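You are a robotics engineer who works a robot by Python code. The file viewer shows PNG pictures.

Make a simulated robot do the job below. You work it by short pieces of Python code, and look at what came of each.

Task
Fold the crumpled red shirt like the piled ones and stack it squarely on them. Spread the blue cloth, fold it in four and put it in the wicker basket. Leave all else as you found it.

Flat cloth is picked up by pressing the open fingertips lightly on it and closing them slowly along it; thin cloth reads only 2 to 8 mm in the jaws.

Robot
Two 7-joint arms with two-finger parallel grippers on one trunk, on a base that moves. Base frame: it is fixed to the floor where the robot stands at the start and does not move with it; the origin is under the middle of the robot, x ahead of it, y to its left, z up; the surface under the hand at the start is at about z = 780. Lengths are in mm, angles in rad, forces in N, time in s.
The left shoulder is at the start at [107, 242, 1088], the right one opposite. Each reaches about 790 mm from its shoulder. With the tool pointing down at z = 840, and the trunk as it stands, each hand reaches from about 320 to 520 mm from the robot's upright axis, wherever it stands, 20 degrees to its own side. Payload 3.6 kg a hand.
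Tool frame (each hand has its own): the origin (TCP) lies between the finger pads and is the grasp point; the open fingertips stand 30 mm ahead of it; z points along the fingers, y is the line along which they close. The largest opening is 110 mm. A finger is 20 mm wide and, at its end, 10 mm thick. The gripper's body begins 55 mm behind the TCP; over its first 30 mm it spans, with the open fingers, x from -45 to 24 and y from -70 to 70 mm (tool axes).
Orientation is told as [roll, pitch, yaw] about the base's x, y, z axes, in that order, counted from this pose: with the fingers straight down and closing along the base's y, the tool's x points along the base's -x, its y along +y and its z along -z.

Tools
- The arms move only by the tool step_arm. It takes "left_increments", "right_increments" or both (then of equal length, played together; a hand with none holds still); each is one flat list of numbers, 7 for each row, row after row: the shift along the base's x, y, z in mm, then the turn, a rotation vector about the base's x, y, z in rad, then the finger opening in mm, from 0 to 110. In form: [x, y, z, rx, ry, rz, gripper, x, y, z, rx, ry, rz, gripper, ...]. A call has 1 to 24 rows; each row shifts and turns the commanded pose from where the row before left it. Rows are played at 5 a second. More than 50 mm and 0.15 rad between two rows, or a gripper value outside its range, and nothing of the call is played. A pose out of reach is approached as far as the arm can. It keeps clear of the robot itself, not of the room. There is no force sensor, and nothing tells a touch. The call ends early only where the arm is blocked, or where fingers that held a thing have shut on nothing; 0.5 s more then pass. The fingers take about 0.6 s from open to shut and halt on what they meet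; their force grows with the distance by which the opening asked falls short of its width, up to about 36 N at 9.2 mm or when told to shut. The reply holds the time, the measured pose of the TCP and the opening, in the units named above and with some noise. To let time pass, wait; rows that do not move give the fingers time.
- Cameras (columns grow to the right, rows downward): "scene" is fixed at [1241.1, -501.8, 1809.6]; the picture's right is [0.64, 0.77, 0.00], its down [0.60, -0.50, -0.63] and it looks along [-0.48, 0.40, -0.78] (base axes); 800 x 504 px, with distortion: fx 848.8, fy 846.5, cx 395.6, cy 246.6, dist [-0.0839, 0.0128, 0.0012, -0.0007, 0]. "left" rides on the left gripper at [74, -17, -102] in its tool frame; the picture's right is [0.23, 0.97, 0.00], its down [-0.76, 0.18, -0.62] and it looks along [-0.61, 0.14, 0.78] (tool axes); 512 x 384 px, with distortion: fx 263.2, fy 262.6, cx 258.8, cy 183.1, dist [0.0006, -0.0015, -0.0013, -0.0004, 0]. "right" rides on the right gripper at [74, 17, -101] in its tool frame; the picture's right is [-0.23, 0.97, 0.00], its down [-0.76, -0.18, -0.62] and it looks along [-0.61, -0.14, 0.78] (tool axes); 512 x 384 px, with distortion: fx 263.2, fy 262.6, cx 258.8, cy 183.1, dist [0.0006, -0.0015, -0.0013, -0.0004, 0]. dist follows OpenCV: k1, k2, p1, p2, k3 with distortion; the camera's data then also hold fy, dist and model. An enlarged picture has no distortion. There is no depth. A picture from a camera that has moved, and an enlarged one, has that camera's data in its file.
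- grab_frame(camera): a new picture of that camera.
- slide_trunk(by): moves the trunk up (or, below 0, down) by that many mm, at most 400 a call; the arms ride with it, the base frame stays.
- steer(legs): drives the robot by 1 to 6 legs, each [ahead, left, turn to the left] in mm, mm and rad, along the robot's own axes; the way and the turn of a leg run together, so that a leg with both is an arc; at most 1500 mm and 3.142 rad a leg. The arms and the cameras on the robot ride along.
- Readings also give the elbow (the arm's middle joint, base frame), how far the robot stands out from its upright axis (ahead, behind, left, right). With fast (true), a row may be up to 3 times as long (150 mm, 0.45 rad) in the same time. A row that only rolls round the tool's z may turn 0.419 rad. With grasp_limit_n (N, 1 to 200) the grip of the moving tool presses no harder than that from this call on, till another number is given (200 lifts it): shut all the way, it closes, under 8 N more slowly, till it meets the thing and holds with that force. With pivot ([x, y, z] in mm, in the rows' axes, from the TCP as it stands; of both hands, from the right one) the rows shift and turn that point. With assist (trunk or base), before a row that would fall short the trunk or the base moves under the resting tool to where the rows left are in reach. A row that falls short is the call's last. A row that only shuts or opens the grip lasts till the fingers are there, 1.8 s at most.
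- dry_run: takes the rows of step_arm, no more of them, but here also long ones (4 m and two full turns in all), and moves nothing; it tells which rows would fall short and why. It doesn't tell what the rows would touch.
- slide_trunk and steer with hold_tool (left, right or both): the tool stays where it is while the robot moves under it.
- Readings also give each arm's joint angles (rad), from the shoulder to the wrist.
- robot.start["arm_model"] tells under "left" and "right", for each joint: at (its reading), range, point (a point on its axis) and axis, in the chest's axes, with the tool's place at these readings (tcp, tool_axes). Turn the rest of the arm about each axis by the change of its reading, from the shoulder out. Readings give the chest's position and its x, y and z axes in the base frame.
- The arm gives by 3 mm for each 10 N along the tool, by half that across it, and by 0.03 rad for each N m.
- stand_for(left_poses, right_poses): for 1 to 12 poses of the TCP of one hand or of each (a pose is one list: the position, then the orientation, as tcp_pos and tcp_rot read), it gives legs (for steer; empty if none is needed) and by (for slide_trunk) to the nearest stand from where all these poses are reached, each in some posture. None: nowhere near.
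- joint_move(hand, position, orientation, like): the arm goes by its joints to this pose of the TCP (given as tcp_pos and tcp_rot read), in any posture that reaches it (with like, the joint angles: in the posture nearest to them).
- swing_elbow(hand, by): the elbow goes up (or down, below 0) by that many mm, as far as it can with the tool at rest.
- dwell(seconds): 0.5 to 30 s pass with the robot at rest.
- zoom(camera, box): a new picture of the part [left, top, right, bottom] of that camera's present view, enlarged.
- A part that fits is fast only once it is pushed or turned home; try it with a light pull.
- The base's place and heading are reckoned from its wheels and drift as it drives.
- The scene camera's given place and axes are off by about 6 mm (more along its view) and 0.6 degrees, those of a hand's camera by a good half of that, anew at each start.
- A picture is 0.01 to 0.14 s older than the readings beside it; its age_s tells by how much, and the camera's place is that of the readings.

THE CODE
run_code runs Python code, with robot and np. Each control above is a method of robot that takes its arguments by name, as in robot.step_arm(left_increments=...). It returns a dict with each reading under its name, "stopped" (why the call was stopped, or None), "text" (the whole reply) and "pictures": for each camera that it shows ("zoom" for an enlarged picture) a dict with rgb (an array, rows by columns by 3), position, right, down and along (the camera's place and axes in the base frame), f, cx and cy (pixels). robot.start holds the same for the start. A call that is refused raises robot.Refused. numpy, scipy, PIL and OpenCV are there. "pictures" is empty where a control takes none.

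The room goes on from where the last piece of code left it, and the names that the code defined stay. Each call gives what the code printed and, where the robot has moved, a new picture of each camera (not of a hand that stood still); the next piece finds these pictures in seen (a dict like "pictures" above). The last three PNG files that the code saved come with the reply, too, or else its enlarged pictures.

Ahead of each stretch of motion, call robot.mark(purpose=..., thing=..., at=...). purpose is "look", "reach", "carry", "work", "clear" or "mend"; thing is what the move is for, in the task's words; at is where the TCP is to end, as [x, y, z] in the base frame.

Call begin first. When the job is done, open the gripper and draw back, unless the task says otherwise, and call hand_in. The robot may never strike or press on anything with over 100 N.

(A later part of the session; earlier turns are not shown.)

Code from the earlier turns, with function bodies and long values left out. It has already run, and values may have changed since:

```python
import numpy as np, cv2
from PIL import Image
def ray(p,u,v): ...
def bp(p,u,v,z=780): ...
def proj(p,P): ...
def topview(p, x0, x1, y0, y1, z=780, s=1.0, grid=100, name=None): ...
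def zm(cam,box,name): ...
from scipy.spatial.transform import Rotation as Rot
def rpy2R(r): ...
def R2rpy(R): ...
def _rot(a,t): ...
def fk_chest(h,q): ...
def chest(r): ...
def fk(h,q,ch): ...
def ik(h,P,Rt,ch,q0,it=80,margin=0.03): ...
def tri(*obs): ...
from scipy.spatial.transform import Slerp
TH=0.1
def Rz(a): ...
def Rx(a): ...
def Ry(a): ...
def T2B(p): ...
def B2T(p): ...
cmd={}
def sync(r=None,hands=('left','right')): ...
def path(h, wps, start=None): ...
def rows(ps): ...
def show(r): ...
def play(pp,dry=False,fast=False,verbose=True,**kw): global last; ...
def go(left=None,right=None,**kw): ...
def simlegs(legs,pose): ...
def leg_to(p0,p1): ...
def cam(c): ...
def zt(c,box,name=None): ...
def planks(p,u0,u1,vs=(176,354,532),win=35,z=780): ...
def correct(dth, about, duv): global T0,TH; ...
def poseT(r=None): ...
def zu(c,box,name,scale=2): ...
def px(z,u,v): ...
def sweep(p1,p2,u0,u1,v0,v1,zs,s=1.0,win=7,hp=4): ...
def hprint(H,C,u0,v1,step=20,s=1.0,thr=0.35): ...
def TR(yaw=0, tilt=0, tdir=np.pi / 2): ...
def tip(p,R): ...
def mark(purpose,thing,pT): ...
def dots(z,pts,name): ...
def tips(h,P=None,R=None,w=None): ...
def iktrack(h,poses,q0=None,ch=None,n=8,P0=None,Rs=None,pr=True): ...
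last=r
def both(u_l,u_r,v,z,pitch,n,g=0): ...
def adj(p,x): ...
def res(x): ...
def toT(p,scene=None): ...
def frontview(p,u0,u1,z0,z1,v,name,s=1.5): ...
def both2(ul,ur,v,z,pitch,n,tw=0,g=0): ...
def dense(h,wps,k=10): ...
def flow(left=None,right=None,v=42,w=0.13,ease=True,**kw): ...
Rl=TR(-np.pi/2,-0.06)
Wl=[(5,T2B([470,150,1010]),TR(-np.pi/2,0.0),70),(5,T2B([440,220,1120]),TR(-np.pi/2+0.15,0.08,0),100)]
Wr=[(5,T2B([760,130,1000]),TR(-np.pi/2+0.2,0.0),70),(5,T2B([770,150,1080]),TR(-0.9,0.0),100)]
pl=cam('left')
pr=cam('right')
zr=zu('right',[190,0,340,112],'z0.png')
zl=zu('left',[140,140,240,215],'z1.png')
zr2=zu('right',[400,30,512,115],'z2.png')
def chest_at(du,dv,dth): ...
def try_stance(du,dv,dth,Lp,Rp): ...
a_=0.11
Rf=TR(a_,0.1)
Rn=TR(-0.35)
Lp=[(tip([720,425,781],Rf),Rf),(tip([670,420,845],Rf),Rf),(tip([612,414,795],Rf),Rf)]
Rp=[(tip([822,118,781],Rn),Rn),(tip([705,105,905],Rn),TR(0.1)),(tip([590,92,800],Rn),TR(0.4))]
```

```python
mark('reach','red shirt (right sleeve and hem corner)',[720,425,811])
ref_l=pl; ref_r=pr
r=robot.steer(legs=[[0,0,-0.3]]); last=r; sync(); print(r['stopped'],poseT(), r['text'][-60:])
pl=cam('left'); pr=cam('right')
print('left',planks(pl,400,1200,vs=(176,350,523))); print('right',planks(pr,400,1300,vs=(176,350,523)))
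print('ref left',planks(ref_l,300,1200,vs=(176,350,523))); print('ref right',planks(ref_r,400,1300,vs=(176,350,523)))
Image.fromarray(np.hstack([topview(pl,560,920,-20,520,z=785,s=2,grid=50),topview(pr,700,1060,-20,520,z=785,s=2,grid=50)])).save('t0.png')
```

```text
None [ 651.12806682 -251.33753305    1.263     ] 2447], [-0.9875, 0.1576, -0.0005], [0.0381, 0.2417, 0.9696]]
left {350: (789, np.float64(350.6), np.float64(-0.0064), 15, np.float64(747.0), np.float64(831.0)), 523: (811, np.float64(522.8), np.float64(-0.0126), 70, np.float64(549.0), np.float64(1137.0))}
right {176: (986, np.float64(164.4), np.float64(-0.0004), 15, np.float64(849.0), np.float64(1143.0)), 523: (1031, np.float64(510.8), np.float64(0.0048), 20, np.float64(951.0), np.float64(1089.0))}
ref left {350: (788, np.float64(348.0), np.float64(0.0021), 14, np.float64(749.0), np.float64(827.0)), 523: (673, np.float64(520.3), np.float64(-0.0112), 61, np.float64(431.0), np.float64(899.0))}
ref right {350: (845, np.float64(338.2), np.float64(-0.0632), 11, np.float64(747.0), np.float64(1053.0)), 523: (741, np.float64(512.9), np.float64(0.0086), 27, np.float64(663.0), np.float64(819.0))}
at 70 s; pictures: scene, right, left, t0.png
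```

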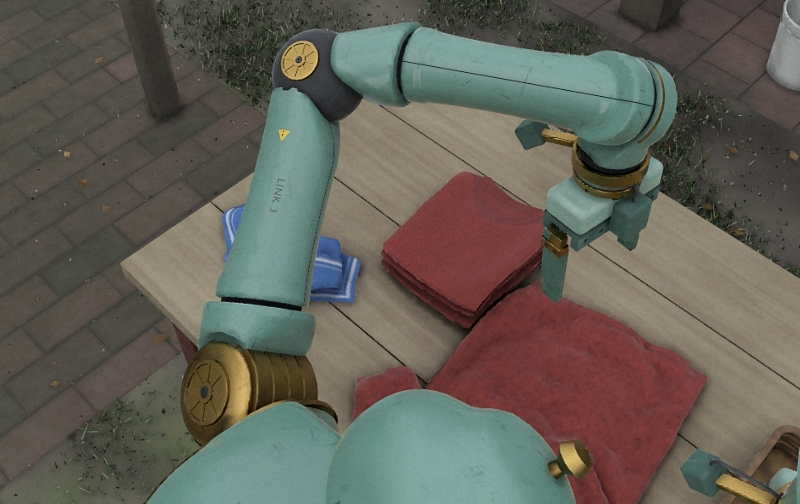

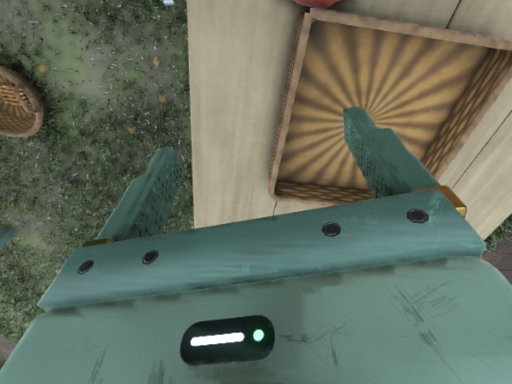

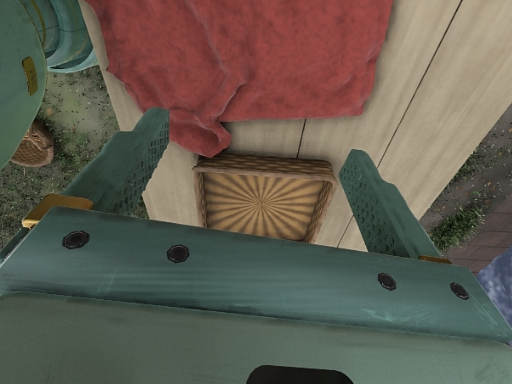

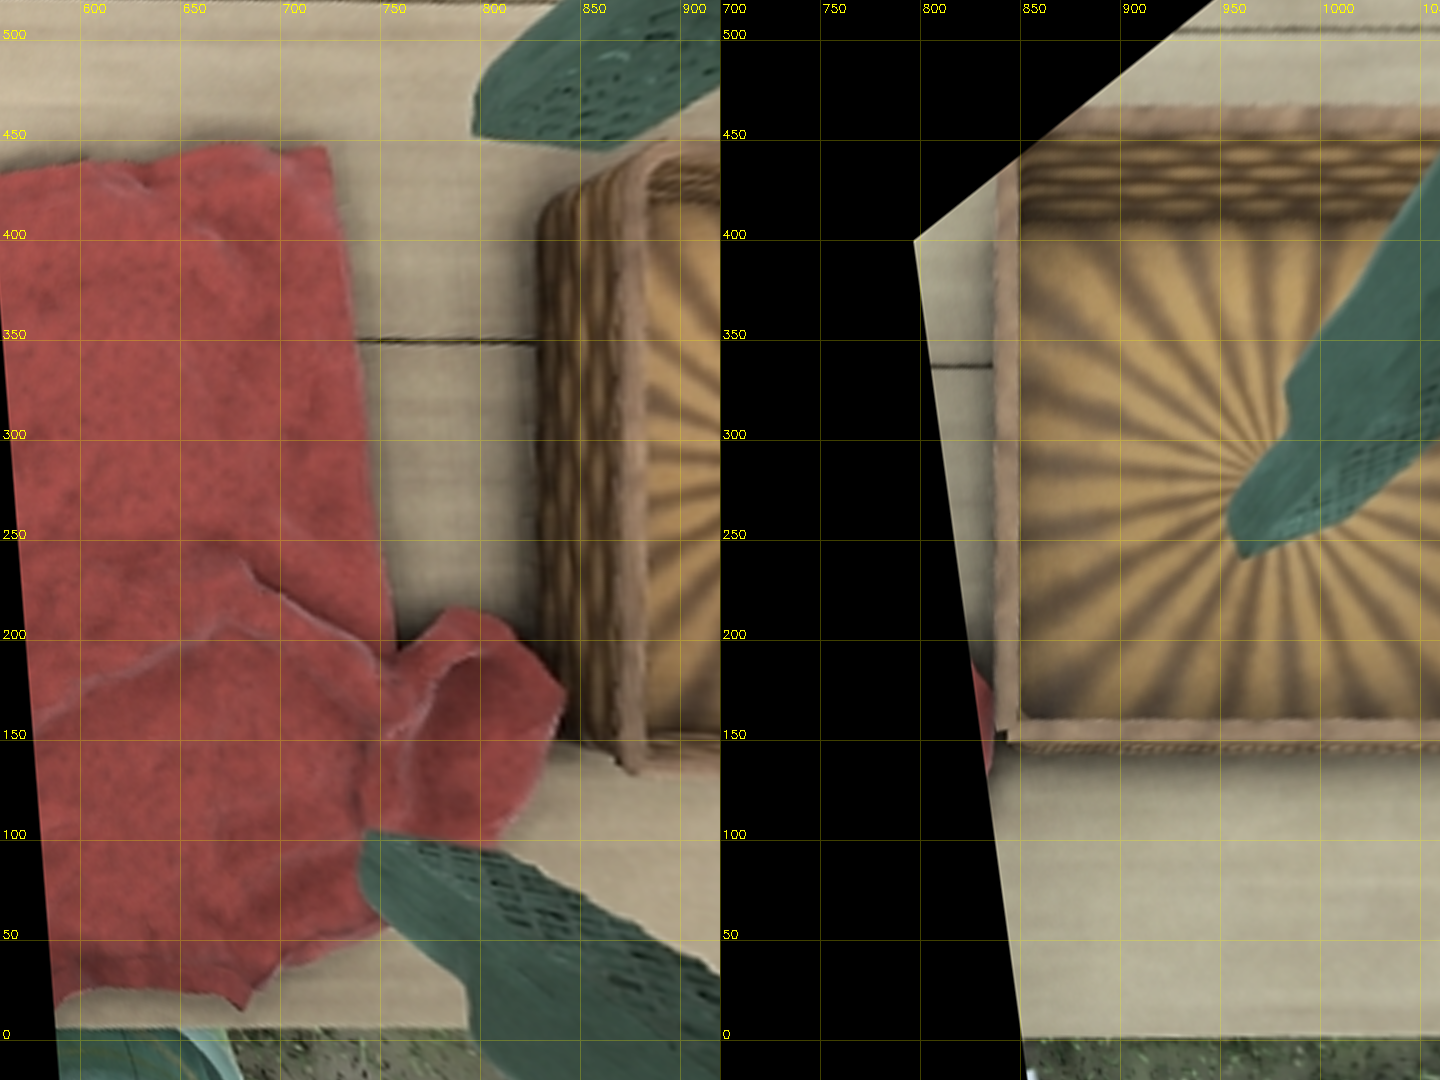

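```python
def edge_grip(e,nout,w=44,out=12,tilt=0.04,yaw_hint=0,z=779.2,pitch=0,pdir=np.pi/2):
    # e: point on cloth edge, nout: angle of outward normal; returns tip centre, R
    n=np.array([np.cos(nout),np.sin(nout),0]); c=np.array([e[0],e[1],z])+n*(out-w/2)
    yaw=nout+np.pi*np.round((yaw_hint-nout)/np.pi)
    R=TR(yaw,tilt,nout+np.pi)
    if pitch:
        ax=Rz(TH)@np.array([np.sin(pdir),-np.cos(pdir),0]); R=Rot.from_rotvec(ax*pitch).as_matrix()@R
    return c,R
cL,RfL=edge_grip([727,426],0.13,pitch=0.05); cR,RnR=edge_grip([826,120],-0.49)
up=np.array([0,0,1.])
Wl=[(10,tip(cL+[-30,-30,150],RfL),TR(-0.35,0.05),55),(4,tip(cL+up*55,RfL),RfL,44)]
Wr=[(14,tip(cR+up*70,RnR),RnR,44)]
flow(left=Wl,right=Wr,dry=True)
flow(left=Wl,right=Wr)
zl=zu('left',[150,20,370,185],'z0.png'); zr=zu('right',[150,20,370,185],'z1.png')
dots(zl,tips('left',tip(cL,RfL),RfL,44),'z0.png'); dots(zr,tips('right',tip(cR,RnR),RnR,44),'z1.png')
```

```text
left rows 16 max step 28.4 0.125
right rows 16 max step 15.9 0.053
DRY: every row is in reach
t=74.3 stopped=None
 left: T[718.6 422.8 864.3] cmdT[718.3 423.4 864.1] w=44.9 q=[ 1.97  0.18 -2.09  0.91  2.4  -1.54  1.53] elbowT=[ 517.  225. 1123.]
 right: T[819.1 124.7 880.1] cmdT[818.2 124.1 879.2] w=45.4 q=[ 1.88  0.41 -1.7   2.06 -2.09  1.7  -1.83] elbowT=[1098.   28. 1103.]
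at 74 s; pictures: scene, right, left, z0.png, z1.png
```

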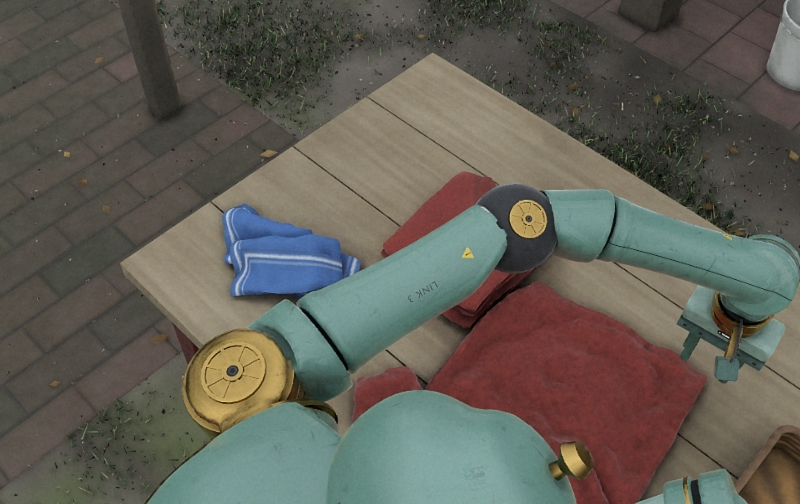

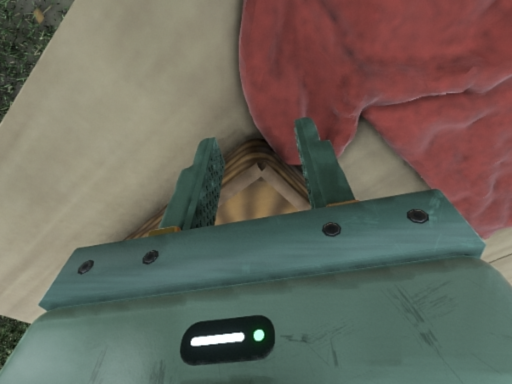

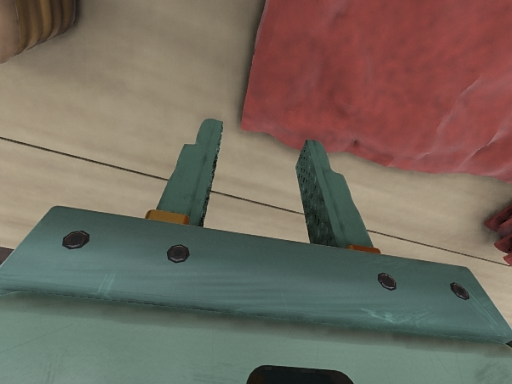

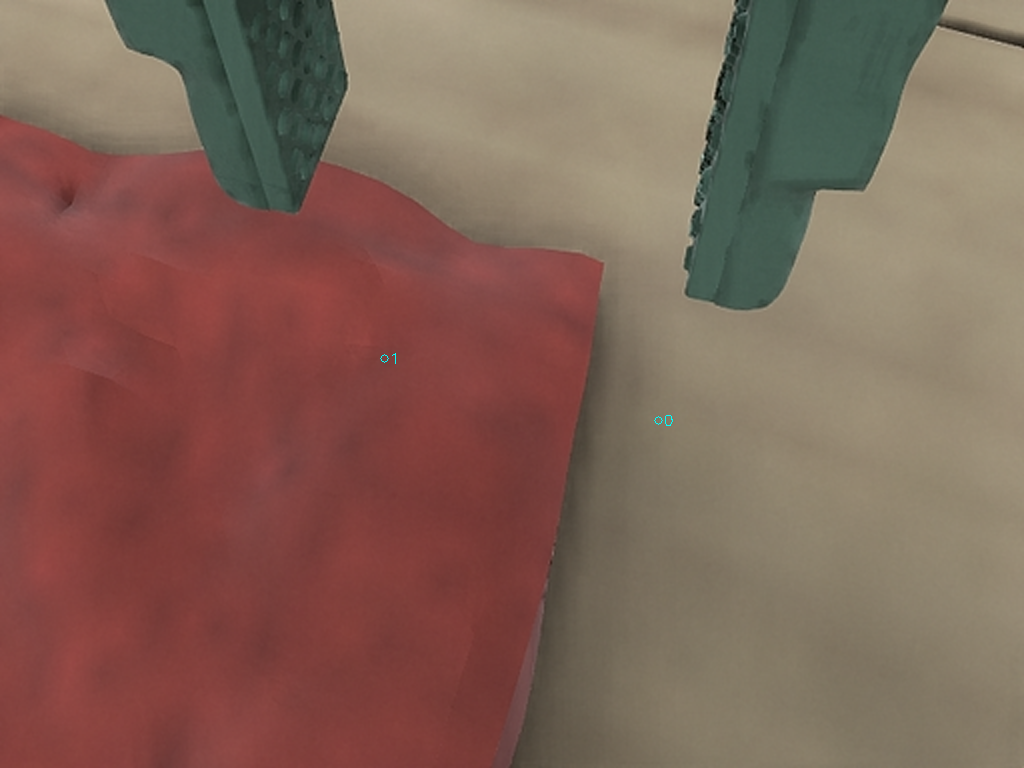

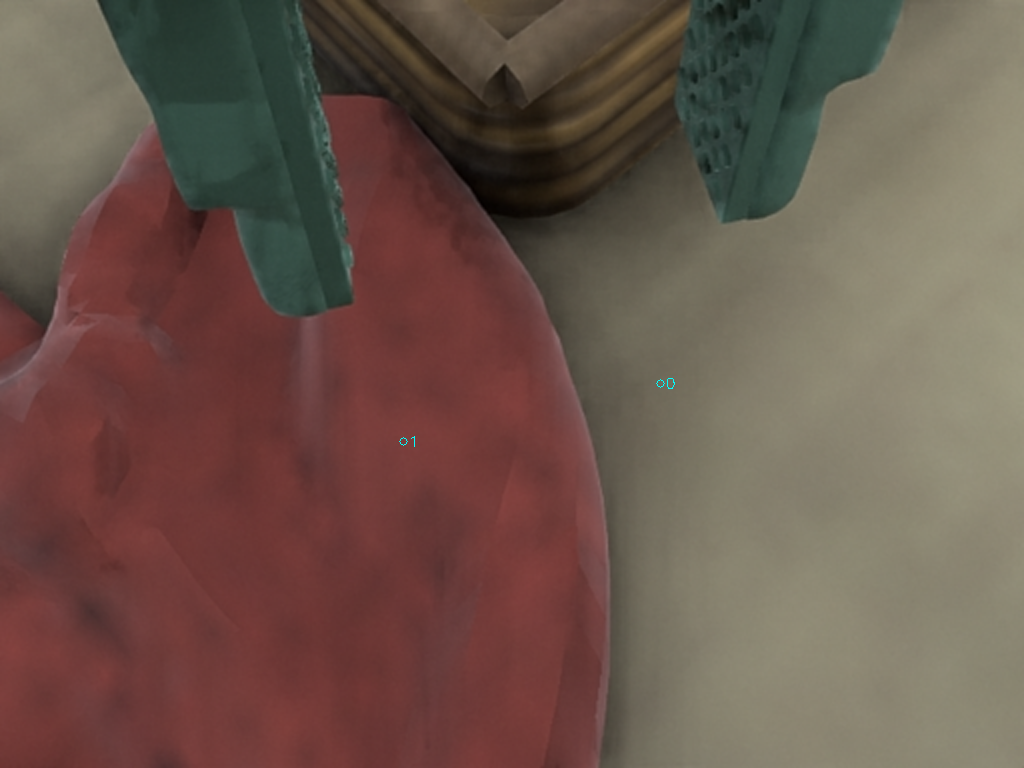

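```python
cL=cL+[0,3,0]
def nvec(a): return np.array([np.cos(a),np.sin(a),0])
def pinch(c,R,nout,w=44,inw=18,n=7):
    return [(2,tip(c+up*12,R),R,w),(2,tip(c,R),R,w),(n,tip(c-nvec(nout)*inw-up*0.6,R),R,0),(1,None,None,0)]
go(left=pinch(cL,RfL,0.13),right=pinch(cR,RnR,-0.49))
zl=zu('left',[150,20,370,185],'z0.png'); zr=zu('right',[150,20,370,185],'z1.png')
```

```text
t=76.8 stopped=None
 left: T[701.2 423.  810. ] cmdT[700.4 424.  808.5] w=2.8 q=[ 1.88  0.22 -2.09  0.92  2.29 -1.44  1.49] elbowT=[ 507.  229. 1092.]
 right: T[804.  131.7 812.1] cmdT[802.4 132.6 808.6] w=3.5 q=[ 1.75  0.34 -1.79  1.98 -2.21  1.59 -1.77] elbowT=[1081.   40. 1062.]
at 77 s; pictures: scene, right, left, z0.png, z1.png
```

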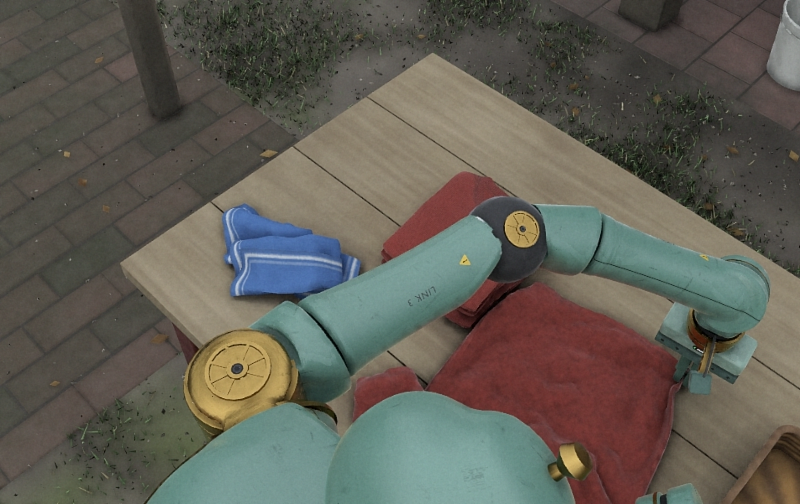

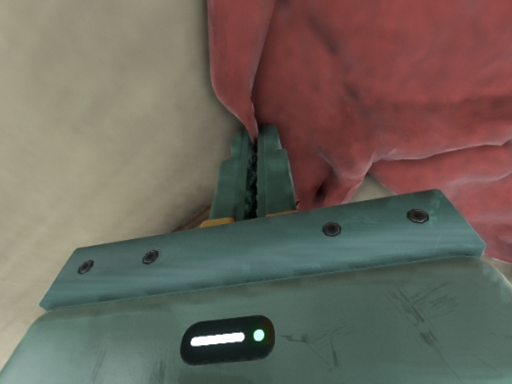

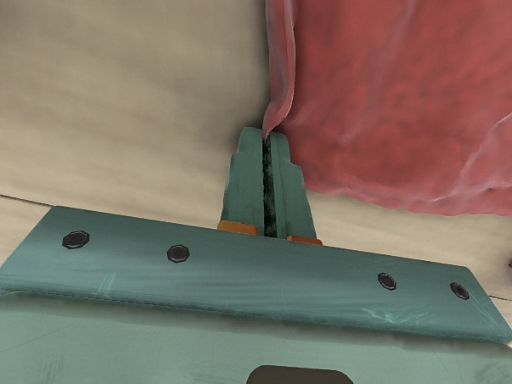

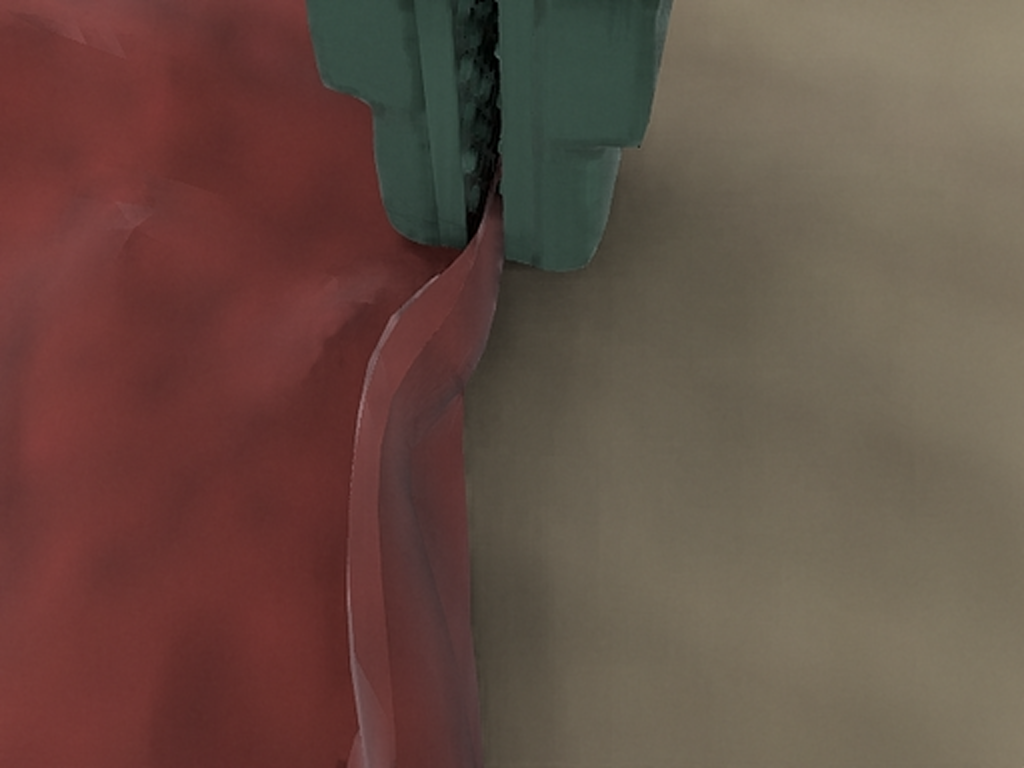

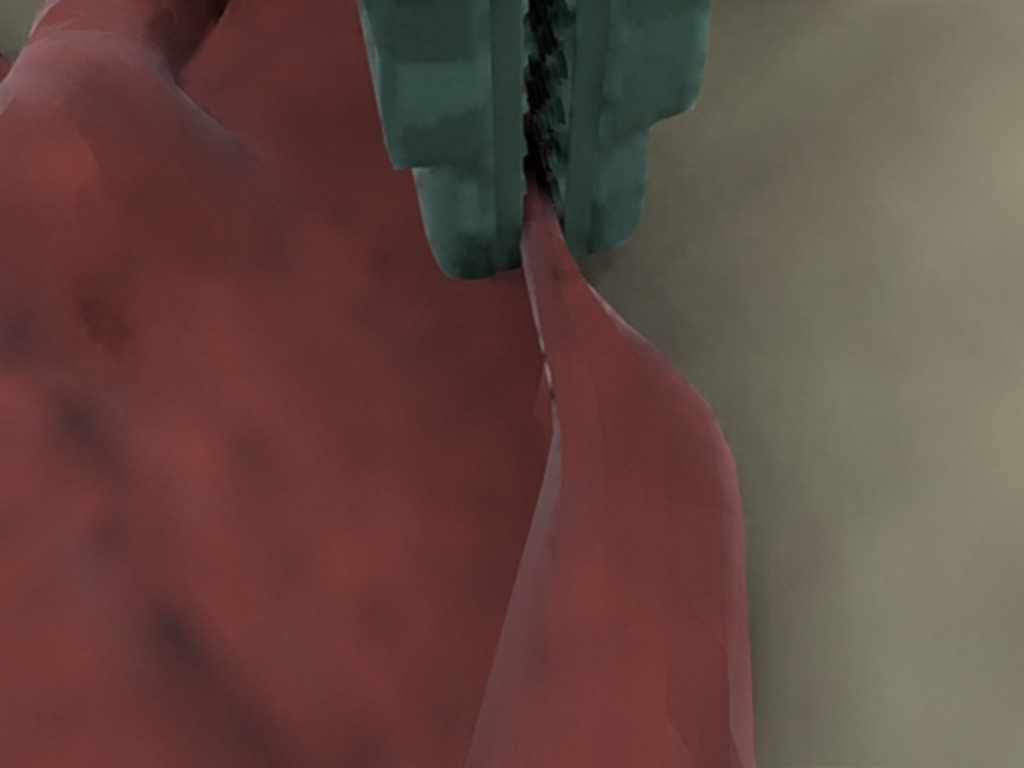

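```python
def cur_tip(h): return B2T(cmd[h][0]+30*cmd[h][1][:,2])
def slerp(Ra,Rb,t): return Slerp([0,1],Rot.from_matrix([Ra,Rb]))(t).as_matrix()
def arc(h,end,Rend,H,n=8):
    p0=cur_tip(h); Ra=cmd[h][1]; end=np.array(end,float); out=[]
    for i in range(1,n+1):
        t=i/n; s=(1-np.cos(np.pi*t))/2; p=p0+(end-p0)*s+up*H*np.sin(np.pi*t); R=slerp(Ra,Rend,s)
        out.append((1,tip(p,R),R,0))
    return out
ReL=TR(0.11,0.55,0.11); ReR=TR(0.45,0.05,0.45)
Wl=arc('left',[634,417,793],ReL,32); Wr=arc('right',[608,110,795],ReR,72)
mark('work','red shirt (fold the right side in)',[608,110,825])
r=flow(left=Wl,right=Wr,v=26,w=0.11,dry=True)
if 'every row' in r['text']:
    flow(left=Wl,right=Wr,v=26,w=0.11)
    zs=zu('scene',[420,240,780,504],'z2.png',1.5)
    ps=cam('scene'); topview(ps,380,900,100,560,z=790,s=2,grid=50,name='t0.png')
```

```text
left rows 12 max step 11.7 0.068
right rows 12 max step 25.7 0.109
DRY: every row is in reach
t=79.5 stopped=None
 left: T[618.9 414.8 819.2] cmdT[618.4 415.3 818.6] w=2.8 q=[ 1.78  0.81 -1.86  1.39  2.25 -0.96  1.04] elbowT=[ 327.  207. 1071.]
 right: T[607.  109.5 825.1] cmdT[606.6 109.3 825. ] w=3.4 q=[ 1.86 -0.33 -1.83  1.59 -2.04  1.61 -2.46] elbowT=[ 878.   87. 1090.]
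at 80 s; pictures: scene, right, left, z2.png, t0.png
```

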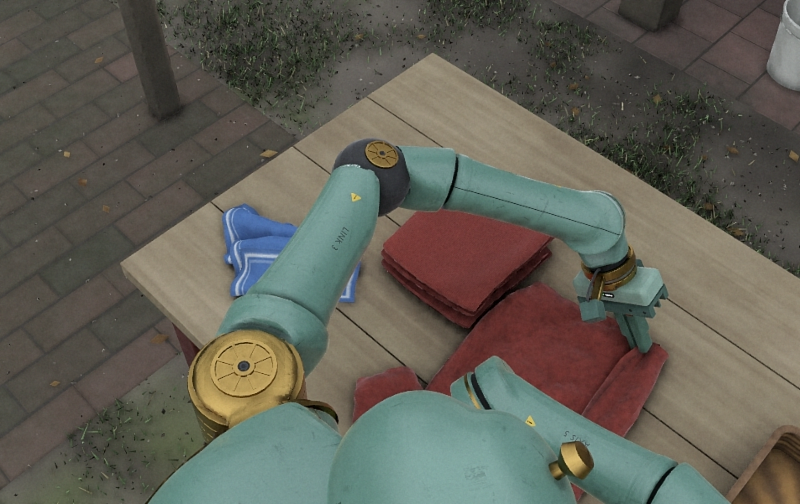

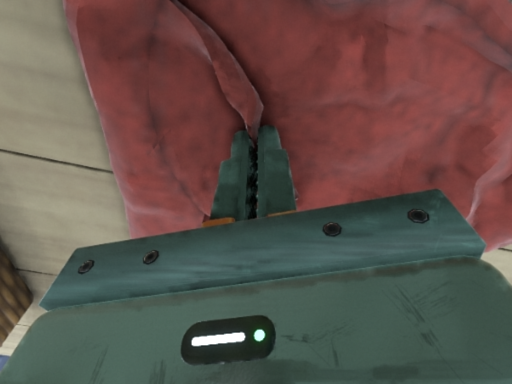

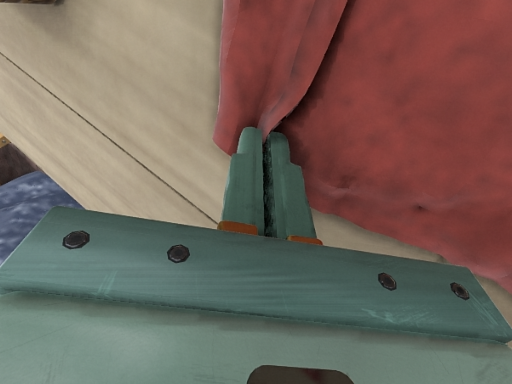

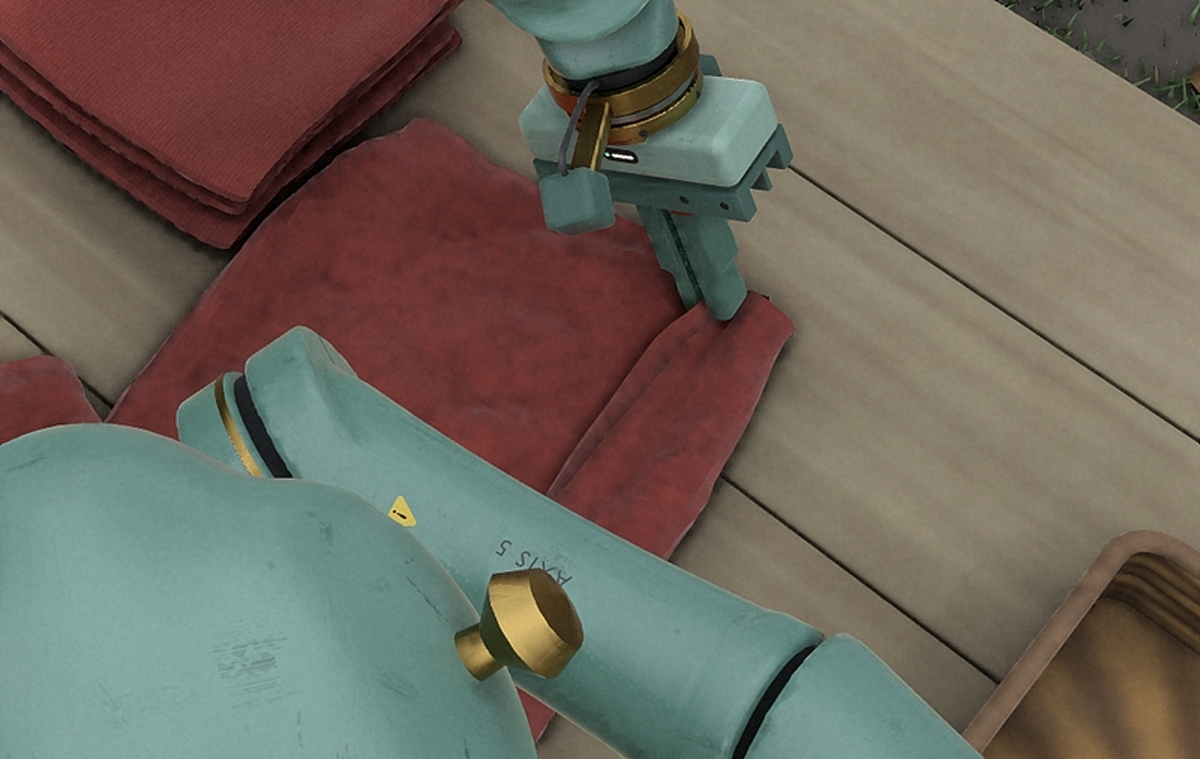

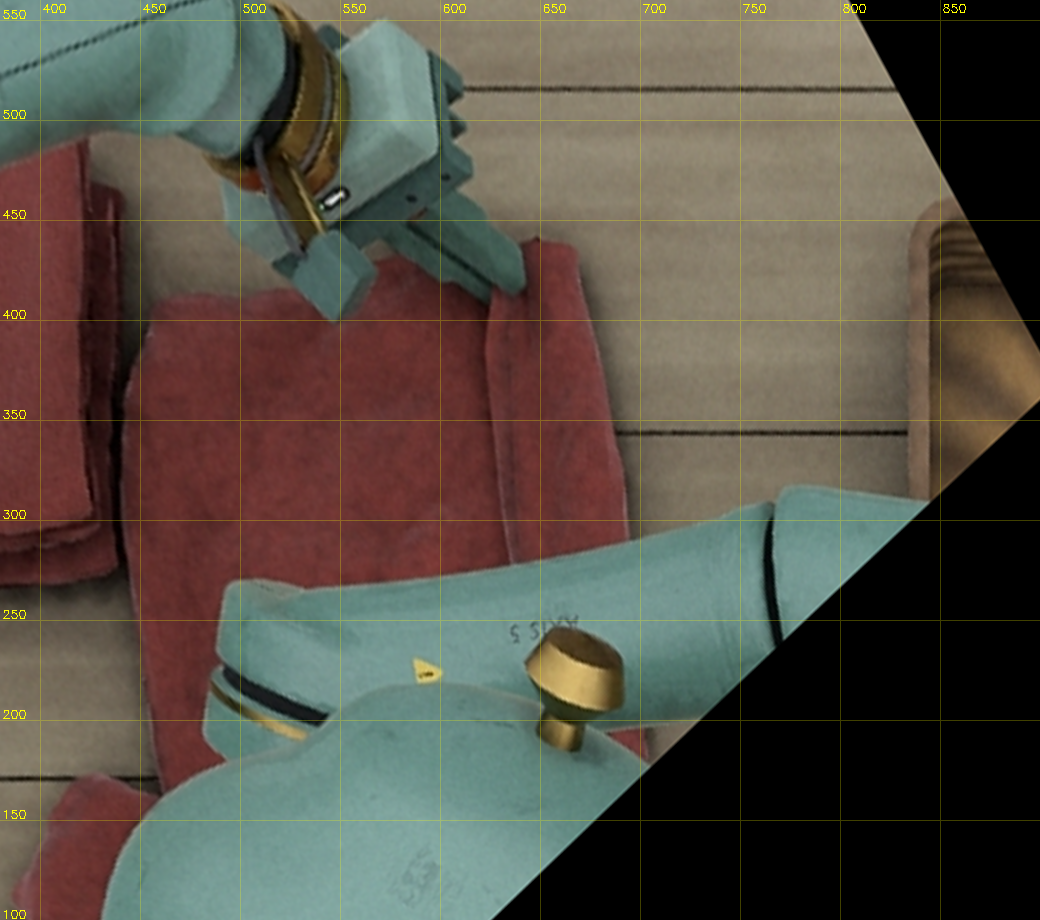

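```python
pl=cam('left'); pr=cam('right')
Image.fromarray(np.hstack([topview(pr,450,780,0,480,z=788,s=2,grid=50),topview(pl,450,780,0,480,z=788,s=2,grid=50)])).save('t0.png')
```

```text
at 80 s; pictures: t0.png
```

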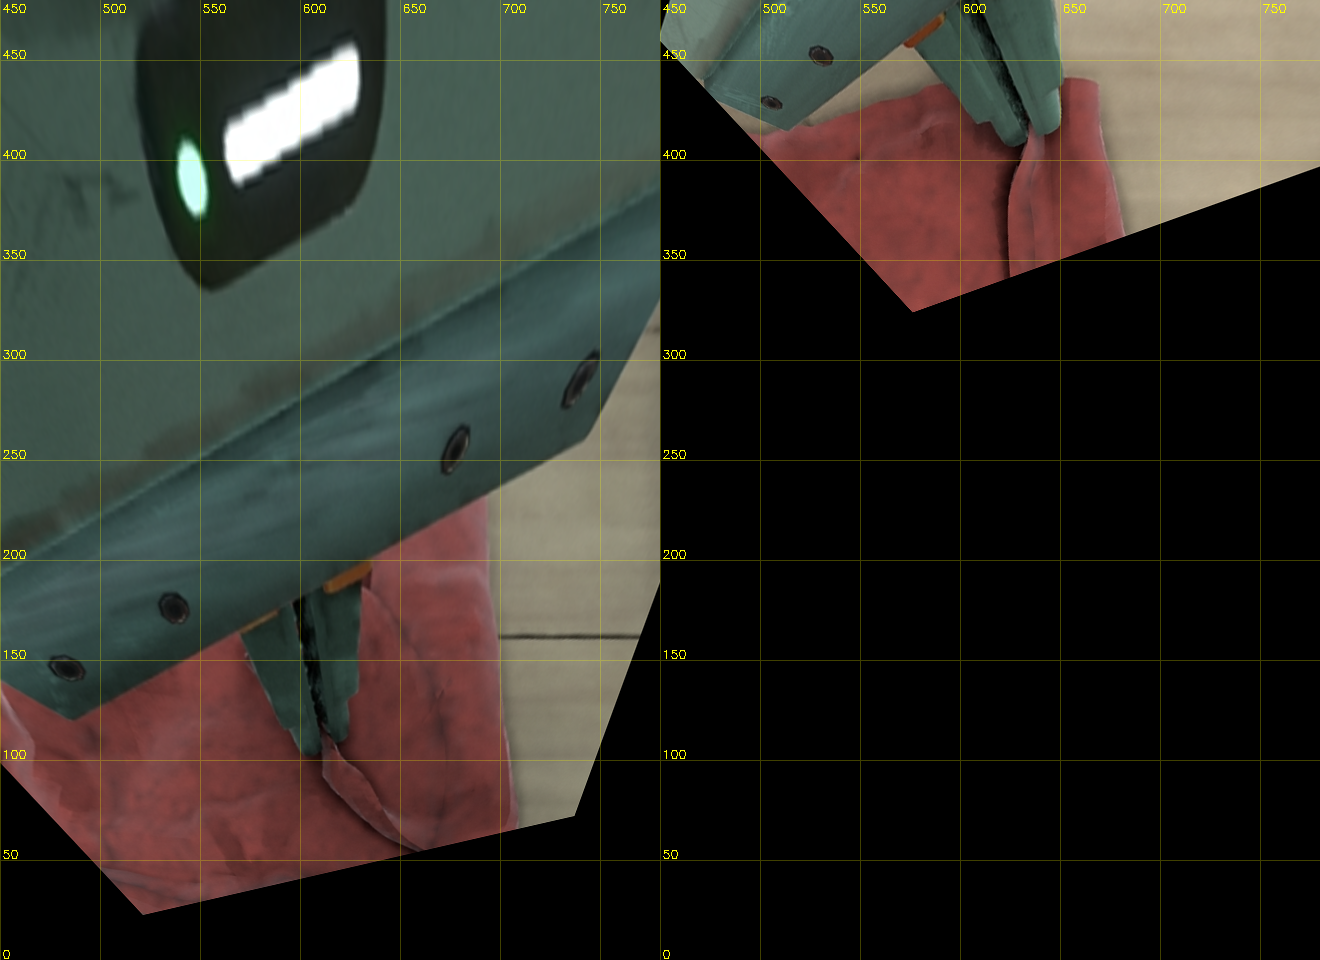

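```python
mark('clear','red shirt',[580,250,900])
Ra=TR(0.11,0.15,0.11)
Wl=[(1,tip([629,416,792],ReL),ReL,0),(3,tip([617,415,793],Ra),Ra,24),(2,tip([590,412,795],Ra),Ra,28),(3,tip([570,405,860],Ra),Ra,50)]
n_=nvec(0.6)
pR=np.array([608,110,794.])
Wr=[(1,None,None,0),(3,tip(pR-n_*12,ReR),ReR,24),(2,tip(pR-n_*36+up*2,ReR),ReR,28),(3,tip(pR-n_*36+up*75,ReR),ReR,50)]
go(left=Wl,right=Wr)
mark('reach','red shirt (left sleeve and hem corner)',[500,250,1000])
flow(left=[(6,T2B([520,290,1030]),TR(-0.1,0.0),70)],right=[(6,T2B([790,140,1030]),TR(-0.1,0.1),70)])
pl=cam('left'); pr=cam('right'); ps=cam('scene')
Image.fromarray(np.hstack([topview(pr,350,780,0,480,z=788,s=1.7,grid=50),topview(ps,350,780,0,480,z=788,s=1.7,grid=50)])).save('t0.png')
```

```text
t=81.9 stopped=None
 left: T[565.5 404.3 889.9] cmdT[565.5 404.5 889.7] w=49.6 q=[ 2.09  0.78 -2.03  1.46  2.28 -1.43  1.41] elbowT=[ 332.  205. 1140.]
 right: T[577.5  89.3 899.2] cmdT[576.9  89.  899. ] w=50.3 q=[ 1.94 -0.4  -1.64  1.58 -2.05  1.82 -2.5 ] elbowT=[ 856.   81. 1119.]
t=83.9 stopped=None
 left: T[ 519.8  289.4 1030.7] cmdT[ 520.  290. 1030.] w=69.6 q=[ 2.58  0.96 -2.11  1.9   2.59 -1.88  1.63] elbowT=[ 271.  140. 1216.]
 right: T[ 791.4  140.5 1030.2] cmdT[ 790.  140. 1030.] w=68.5 q=[ 2.13  0.3  -1.46  1.93 -1.98  2.   -2.35] elbowT=[1065.   32. 1186.]
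at 84 s; pictures: scene, right, left, t0.png
```

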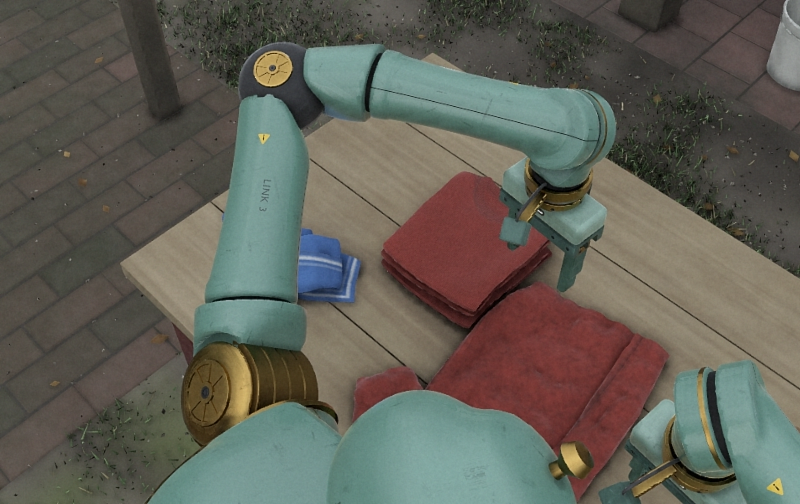

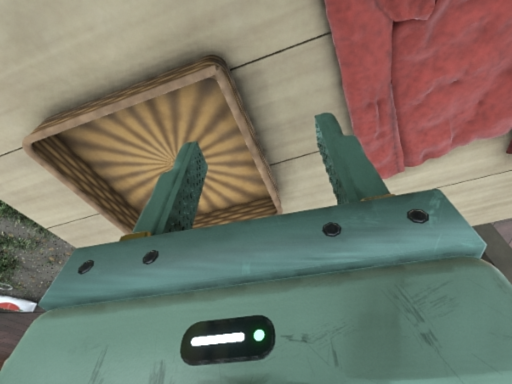

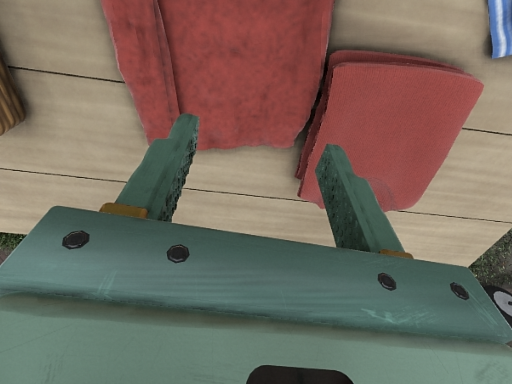

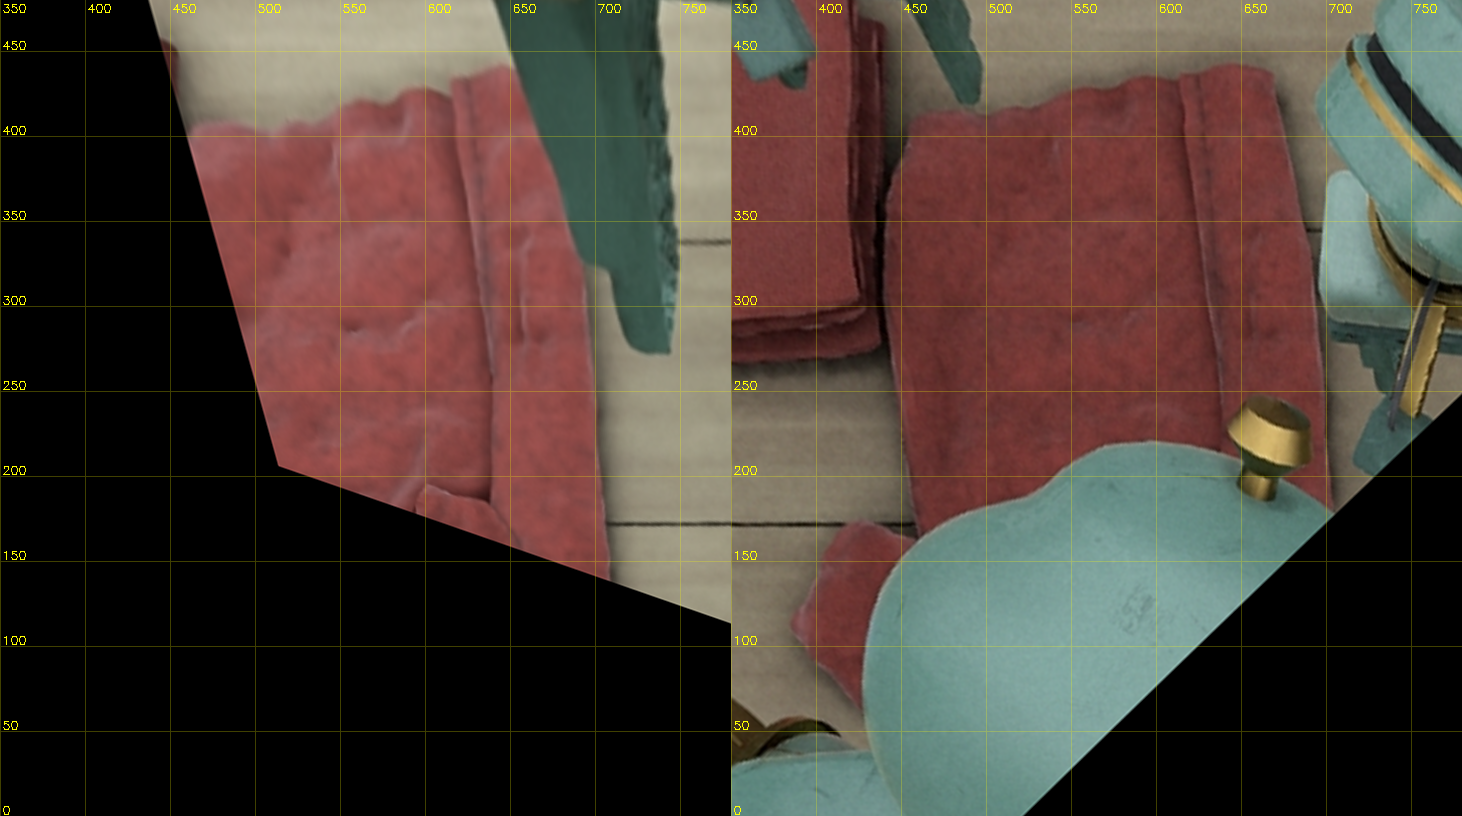

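```python
zl=zu('left',[240,80,360,190],'z0.png'); zs=zu('scene',[470,250,590,340],'z1.png',1.5); zs2=zu('scene',[340,340,460,430],'z2.png',1.5)
```

```text
at 84 s; pictures: z0.png, z1.png, z2.png
```

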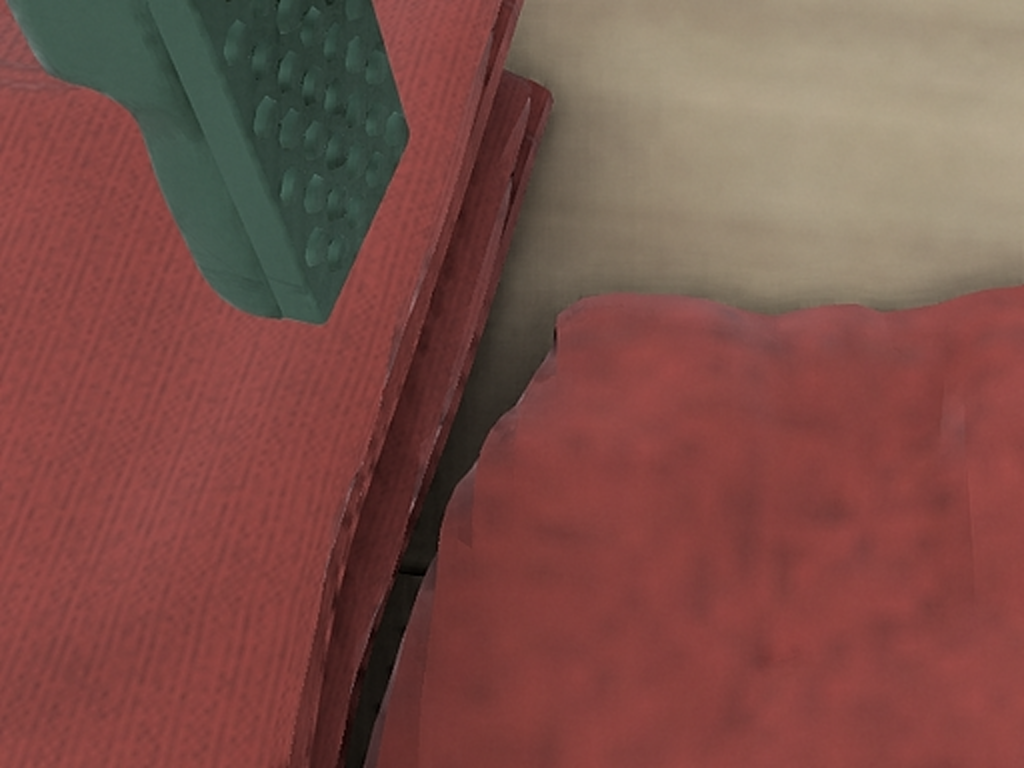

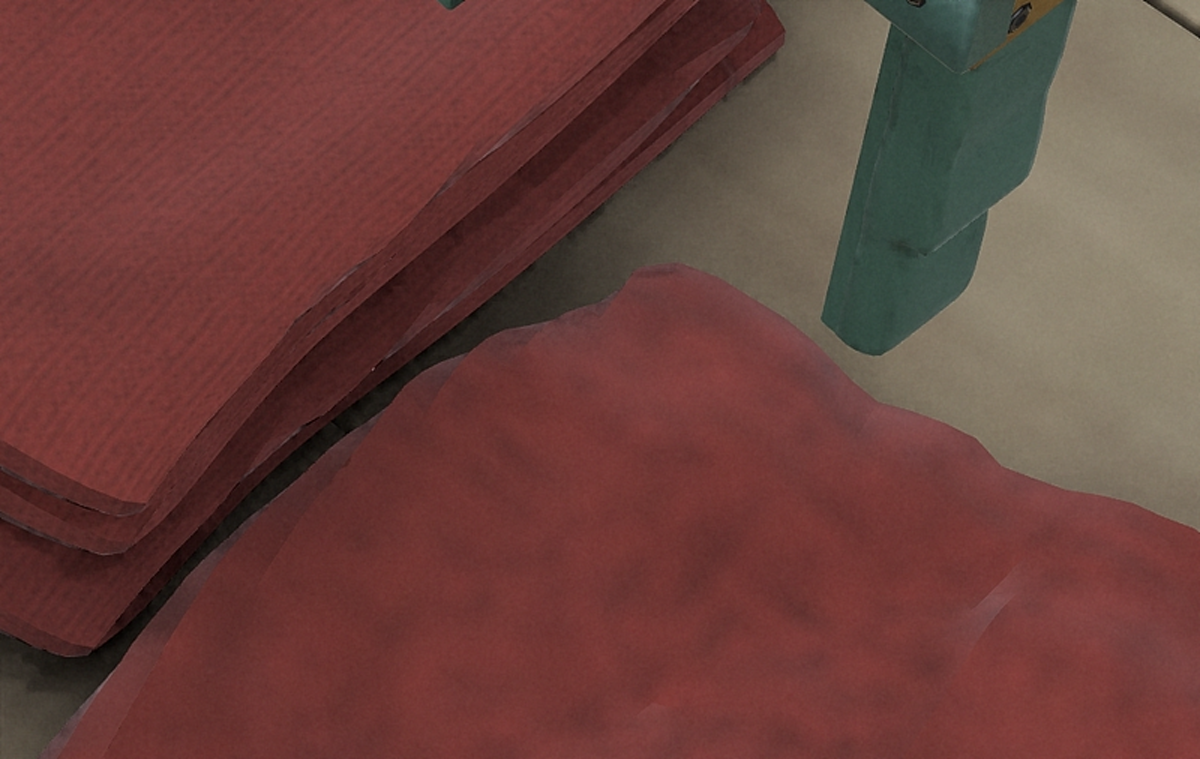

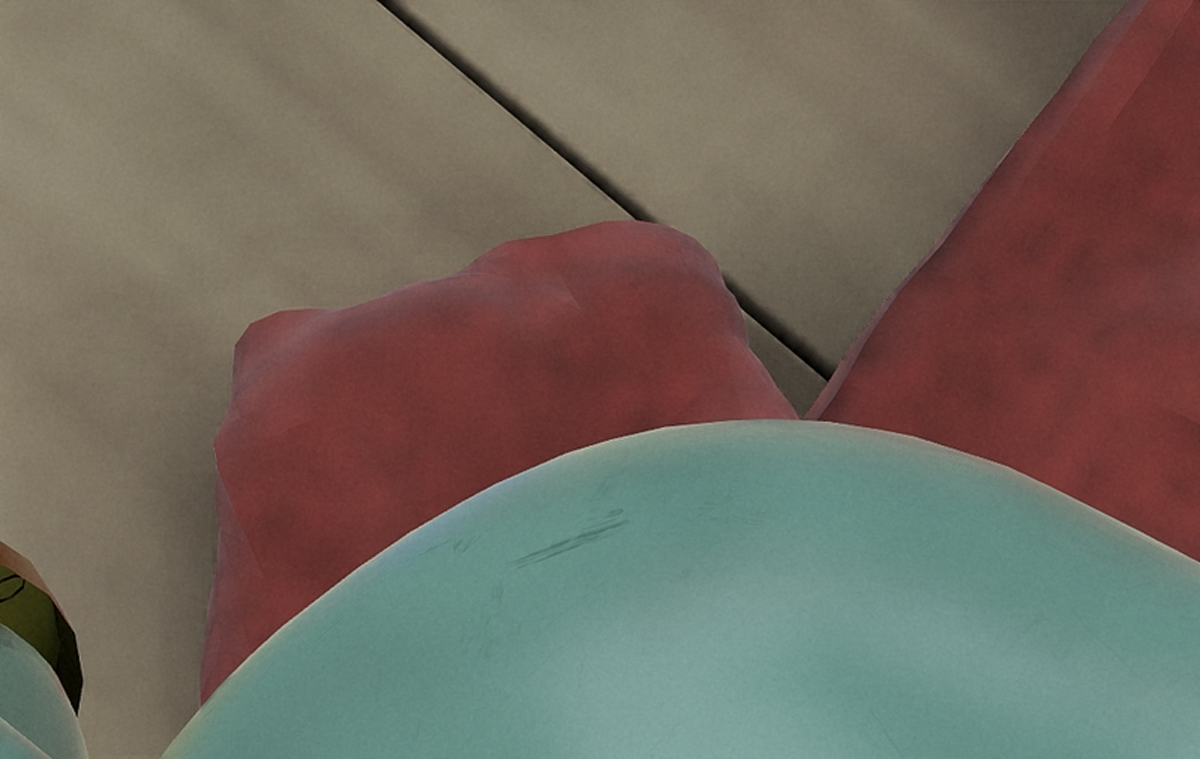

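```python
print('pile corner',tri(px(zl,552,95),px(zs,785,32)),'hem corner',tri(px(zl,582,297),px(zs,668,265)))
for uv in [(556,335),(520,402),(480,455),(440,530)]: print(bp(*px(zl,*uv),788).round(),end=' ')
print(); 
for uv in [(505,250),(470,380),(420,520)]: print(bp(*px(zl,*uv),784).round(),end=' ')
print();
for uv in [(480,130),(440,260),(390,400)]: print(bp(*px(zl,*uv),818).round(),end=' ')
print()
Rf=TR(0.0,0.0); Rn=TR(0.6)
Rp=[(tip([472,400,781],Rf),Rf),(tip([500,404,820],Rf),Rf),(tip([535,408,793],TR(0.11,0.5,np.pi+0.11)),TR(0.11,0.5,np.pi+0.11))]
Lp=[(tip([415,100,781],Rn),Rn),(tip([520,112,860],Rn),TR(0.1)),(tip([630,124,795],Rn),TR(-0.3))]
for dth in (0.7,0.8):
    print(dth); try_stance(0,0,dth,Lp,Rp)
```

```text
pile corner (array([432.81158845, 480.36289253, 767.81112366]), [np.float64(0.5), np.float64(0.5)]) hem corner (array([452.9199346 , 420.81759642, 773.1341728 ]), [np.float64(0.9), np.float64(0.9)])
[453. 403. 788.] [449. 387. 788.] [443. 374. 788.] [439. 357. 788.] 
[436. 425. 784.] [436. 392. 784.] [434. 360. 784.] 
[433. 433. 818.] [433. 400. 818.] [431. 369. 818.] 
0.7
left [415. 100. 811.] err [0.02 0.  ] q [ 2.05  0.39 -2.12  2.06  1.9  -1.25  2.17] elbow [ 188.  -13. 1141.]
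left [520. 112. 890.] err [0. 0.] q [ 2.15  0.13 -1.9   1.96  2.19 -1.42  1.85] elbow [ 263.   24. 1180.]
left [630. 124. 825.] err [0.01 0.  ] q [ 1.93 -0.22 -1.89  1.66  2.07 -1.45  1.57] elbow [ 364.   64. 1111.]
right [472. 400. 811.] err [0.22 0.  ] q [ 1.69 -0.01 -1.67  0.54 -2.06  1.69 -2.7 ] elbow [ 687.  211. 1046.]
right [500. 404. 850.] err [0.14 0.  ] q [ 1.77  0.15 -1.68  0.79 -2.07  1.76 -2.65] elbow [ 732.  234. 1071.]
right [549. 410. 819.] err [0.02 0.  ] q [ 1.51  0.57 -1.36  1.19 -1.87  1.34 -2.72] elbow [ 866.  240. 1009.]
0.8
left [415. 100. 811.] err [0.03 0.  ] q [ 2.03  0.26 -2.09  1.95  1.95 -1.26  2.09] elbow [ 197.  -32. 1138.]
left [520. 112. 890.] err [0. 0.] q [ 2.12  0.01 -1.86  1.85  2.21 -1.44  1.78] elbow [ 269.    2. 1173.]
left [630. 124. 825.] err [0.01 0.  ] q [ 1.91 -0.34 -1.87  1.55  2.09 -1.48  1.49] elbow [ 368.   38. 1104.]
right [472. 400. 811.] err [0.12 0.  ] q [ 1.7   0.26 -1.66  0.88 -2.09  1.68 -2.53] elbow [ 715.  250. 1049.]
right [500. 404. 850.] err [0.04 0.  ] q [ 1.78  0.38 -1.67  1.04 -2.09  1.75 -2.53] elbow [ 750.  262. 1072.]
right [549. 410. 819.] err [0.01 0.  ] q [ 1.48  0.76 -1.35  1.34 -1.85  1.3  -2.64] elbow [ 876.  254. 1013.]
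at 84 s; pictures: none, as the robot has not moved
```

```python
mark('reach','red shirt (left sleeve and hem corner)',[472,400,811])
r=robot.steer(legs=[[0,0,0.78]]); last=r; sync(); print(r['stopped'],poseT(), r['text'][-30:])
pl=cam('left'); pr=cam('right')
print('left',planks(pl,-50,600,vs=(176,350,523))); print('right',planks(pr,100,900,vs=(176,350,523)))
Image.fromarray(np.hstack([topview(pl,-50,400,-20,520,z=782,s=1.7,grid=50),topview(pr,250,700,-20,520,z=785,s=1.7,grid=50)])).save('t0.png')
```

```text
None [ 654.93123882 -254.32682775    2.053     ] 1], [-0.1439, 0.1986, 0.9695]]
left {176: (196, np.float64(174.0), np.float64(-0.0009), 17, np.float64(-15.0), np.float64(333.0)), 350: (207, np.float64(346.2), np.float64(0.0001), 19, np.float64(153.0), np.float64(261.0)), 523: (225, np.float64(516.6), np.float64(0.006), 9, np.float64(201.0), np.float64(249.0))}
right {176: (359, np.float64(175.1), np.float64(0.0061), 15, np.float64(279.0), np.float64(411.0)), 350: (579, np.float64(346.7), np.float64(0.0091), 11, np.float64(213.0), np.float64(735.0)), 523: (648, np.float64(517.4), np.float64(0.0113), 38, np.float64(537.0), np.float64(759.0))}
at 86 s; pictures: scene, right, left, t0.png
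```

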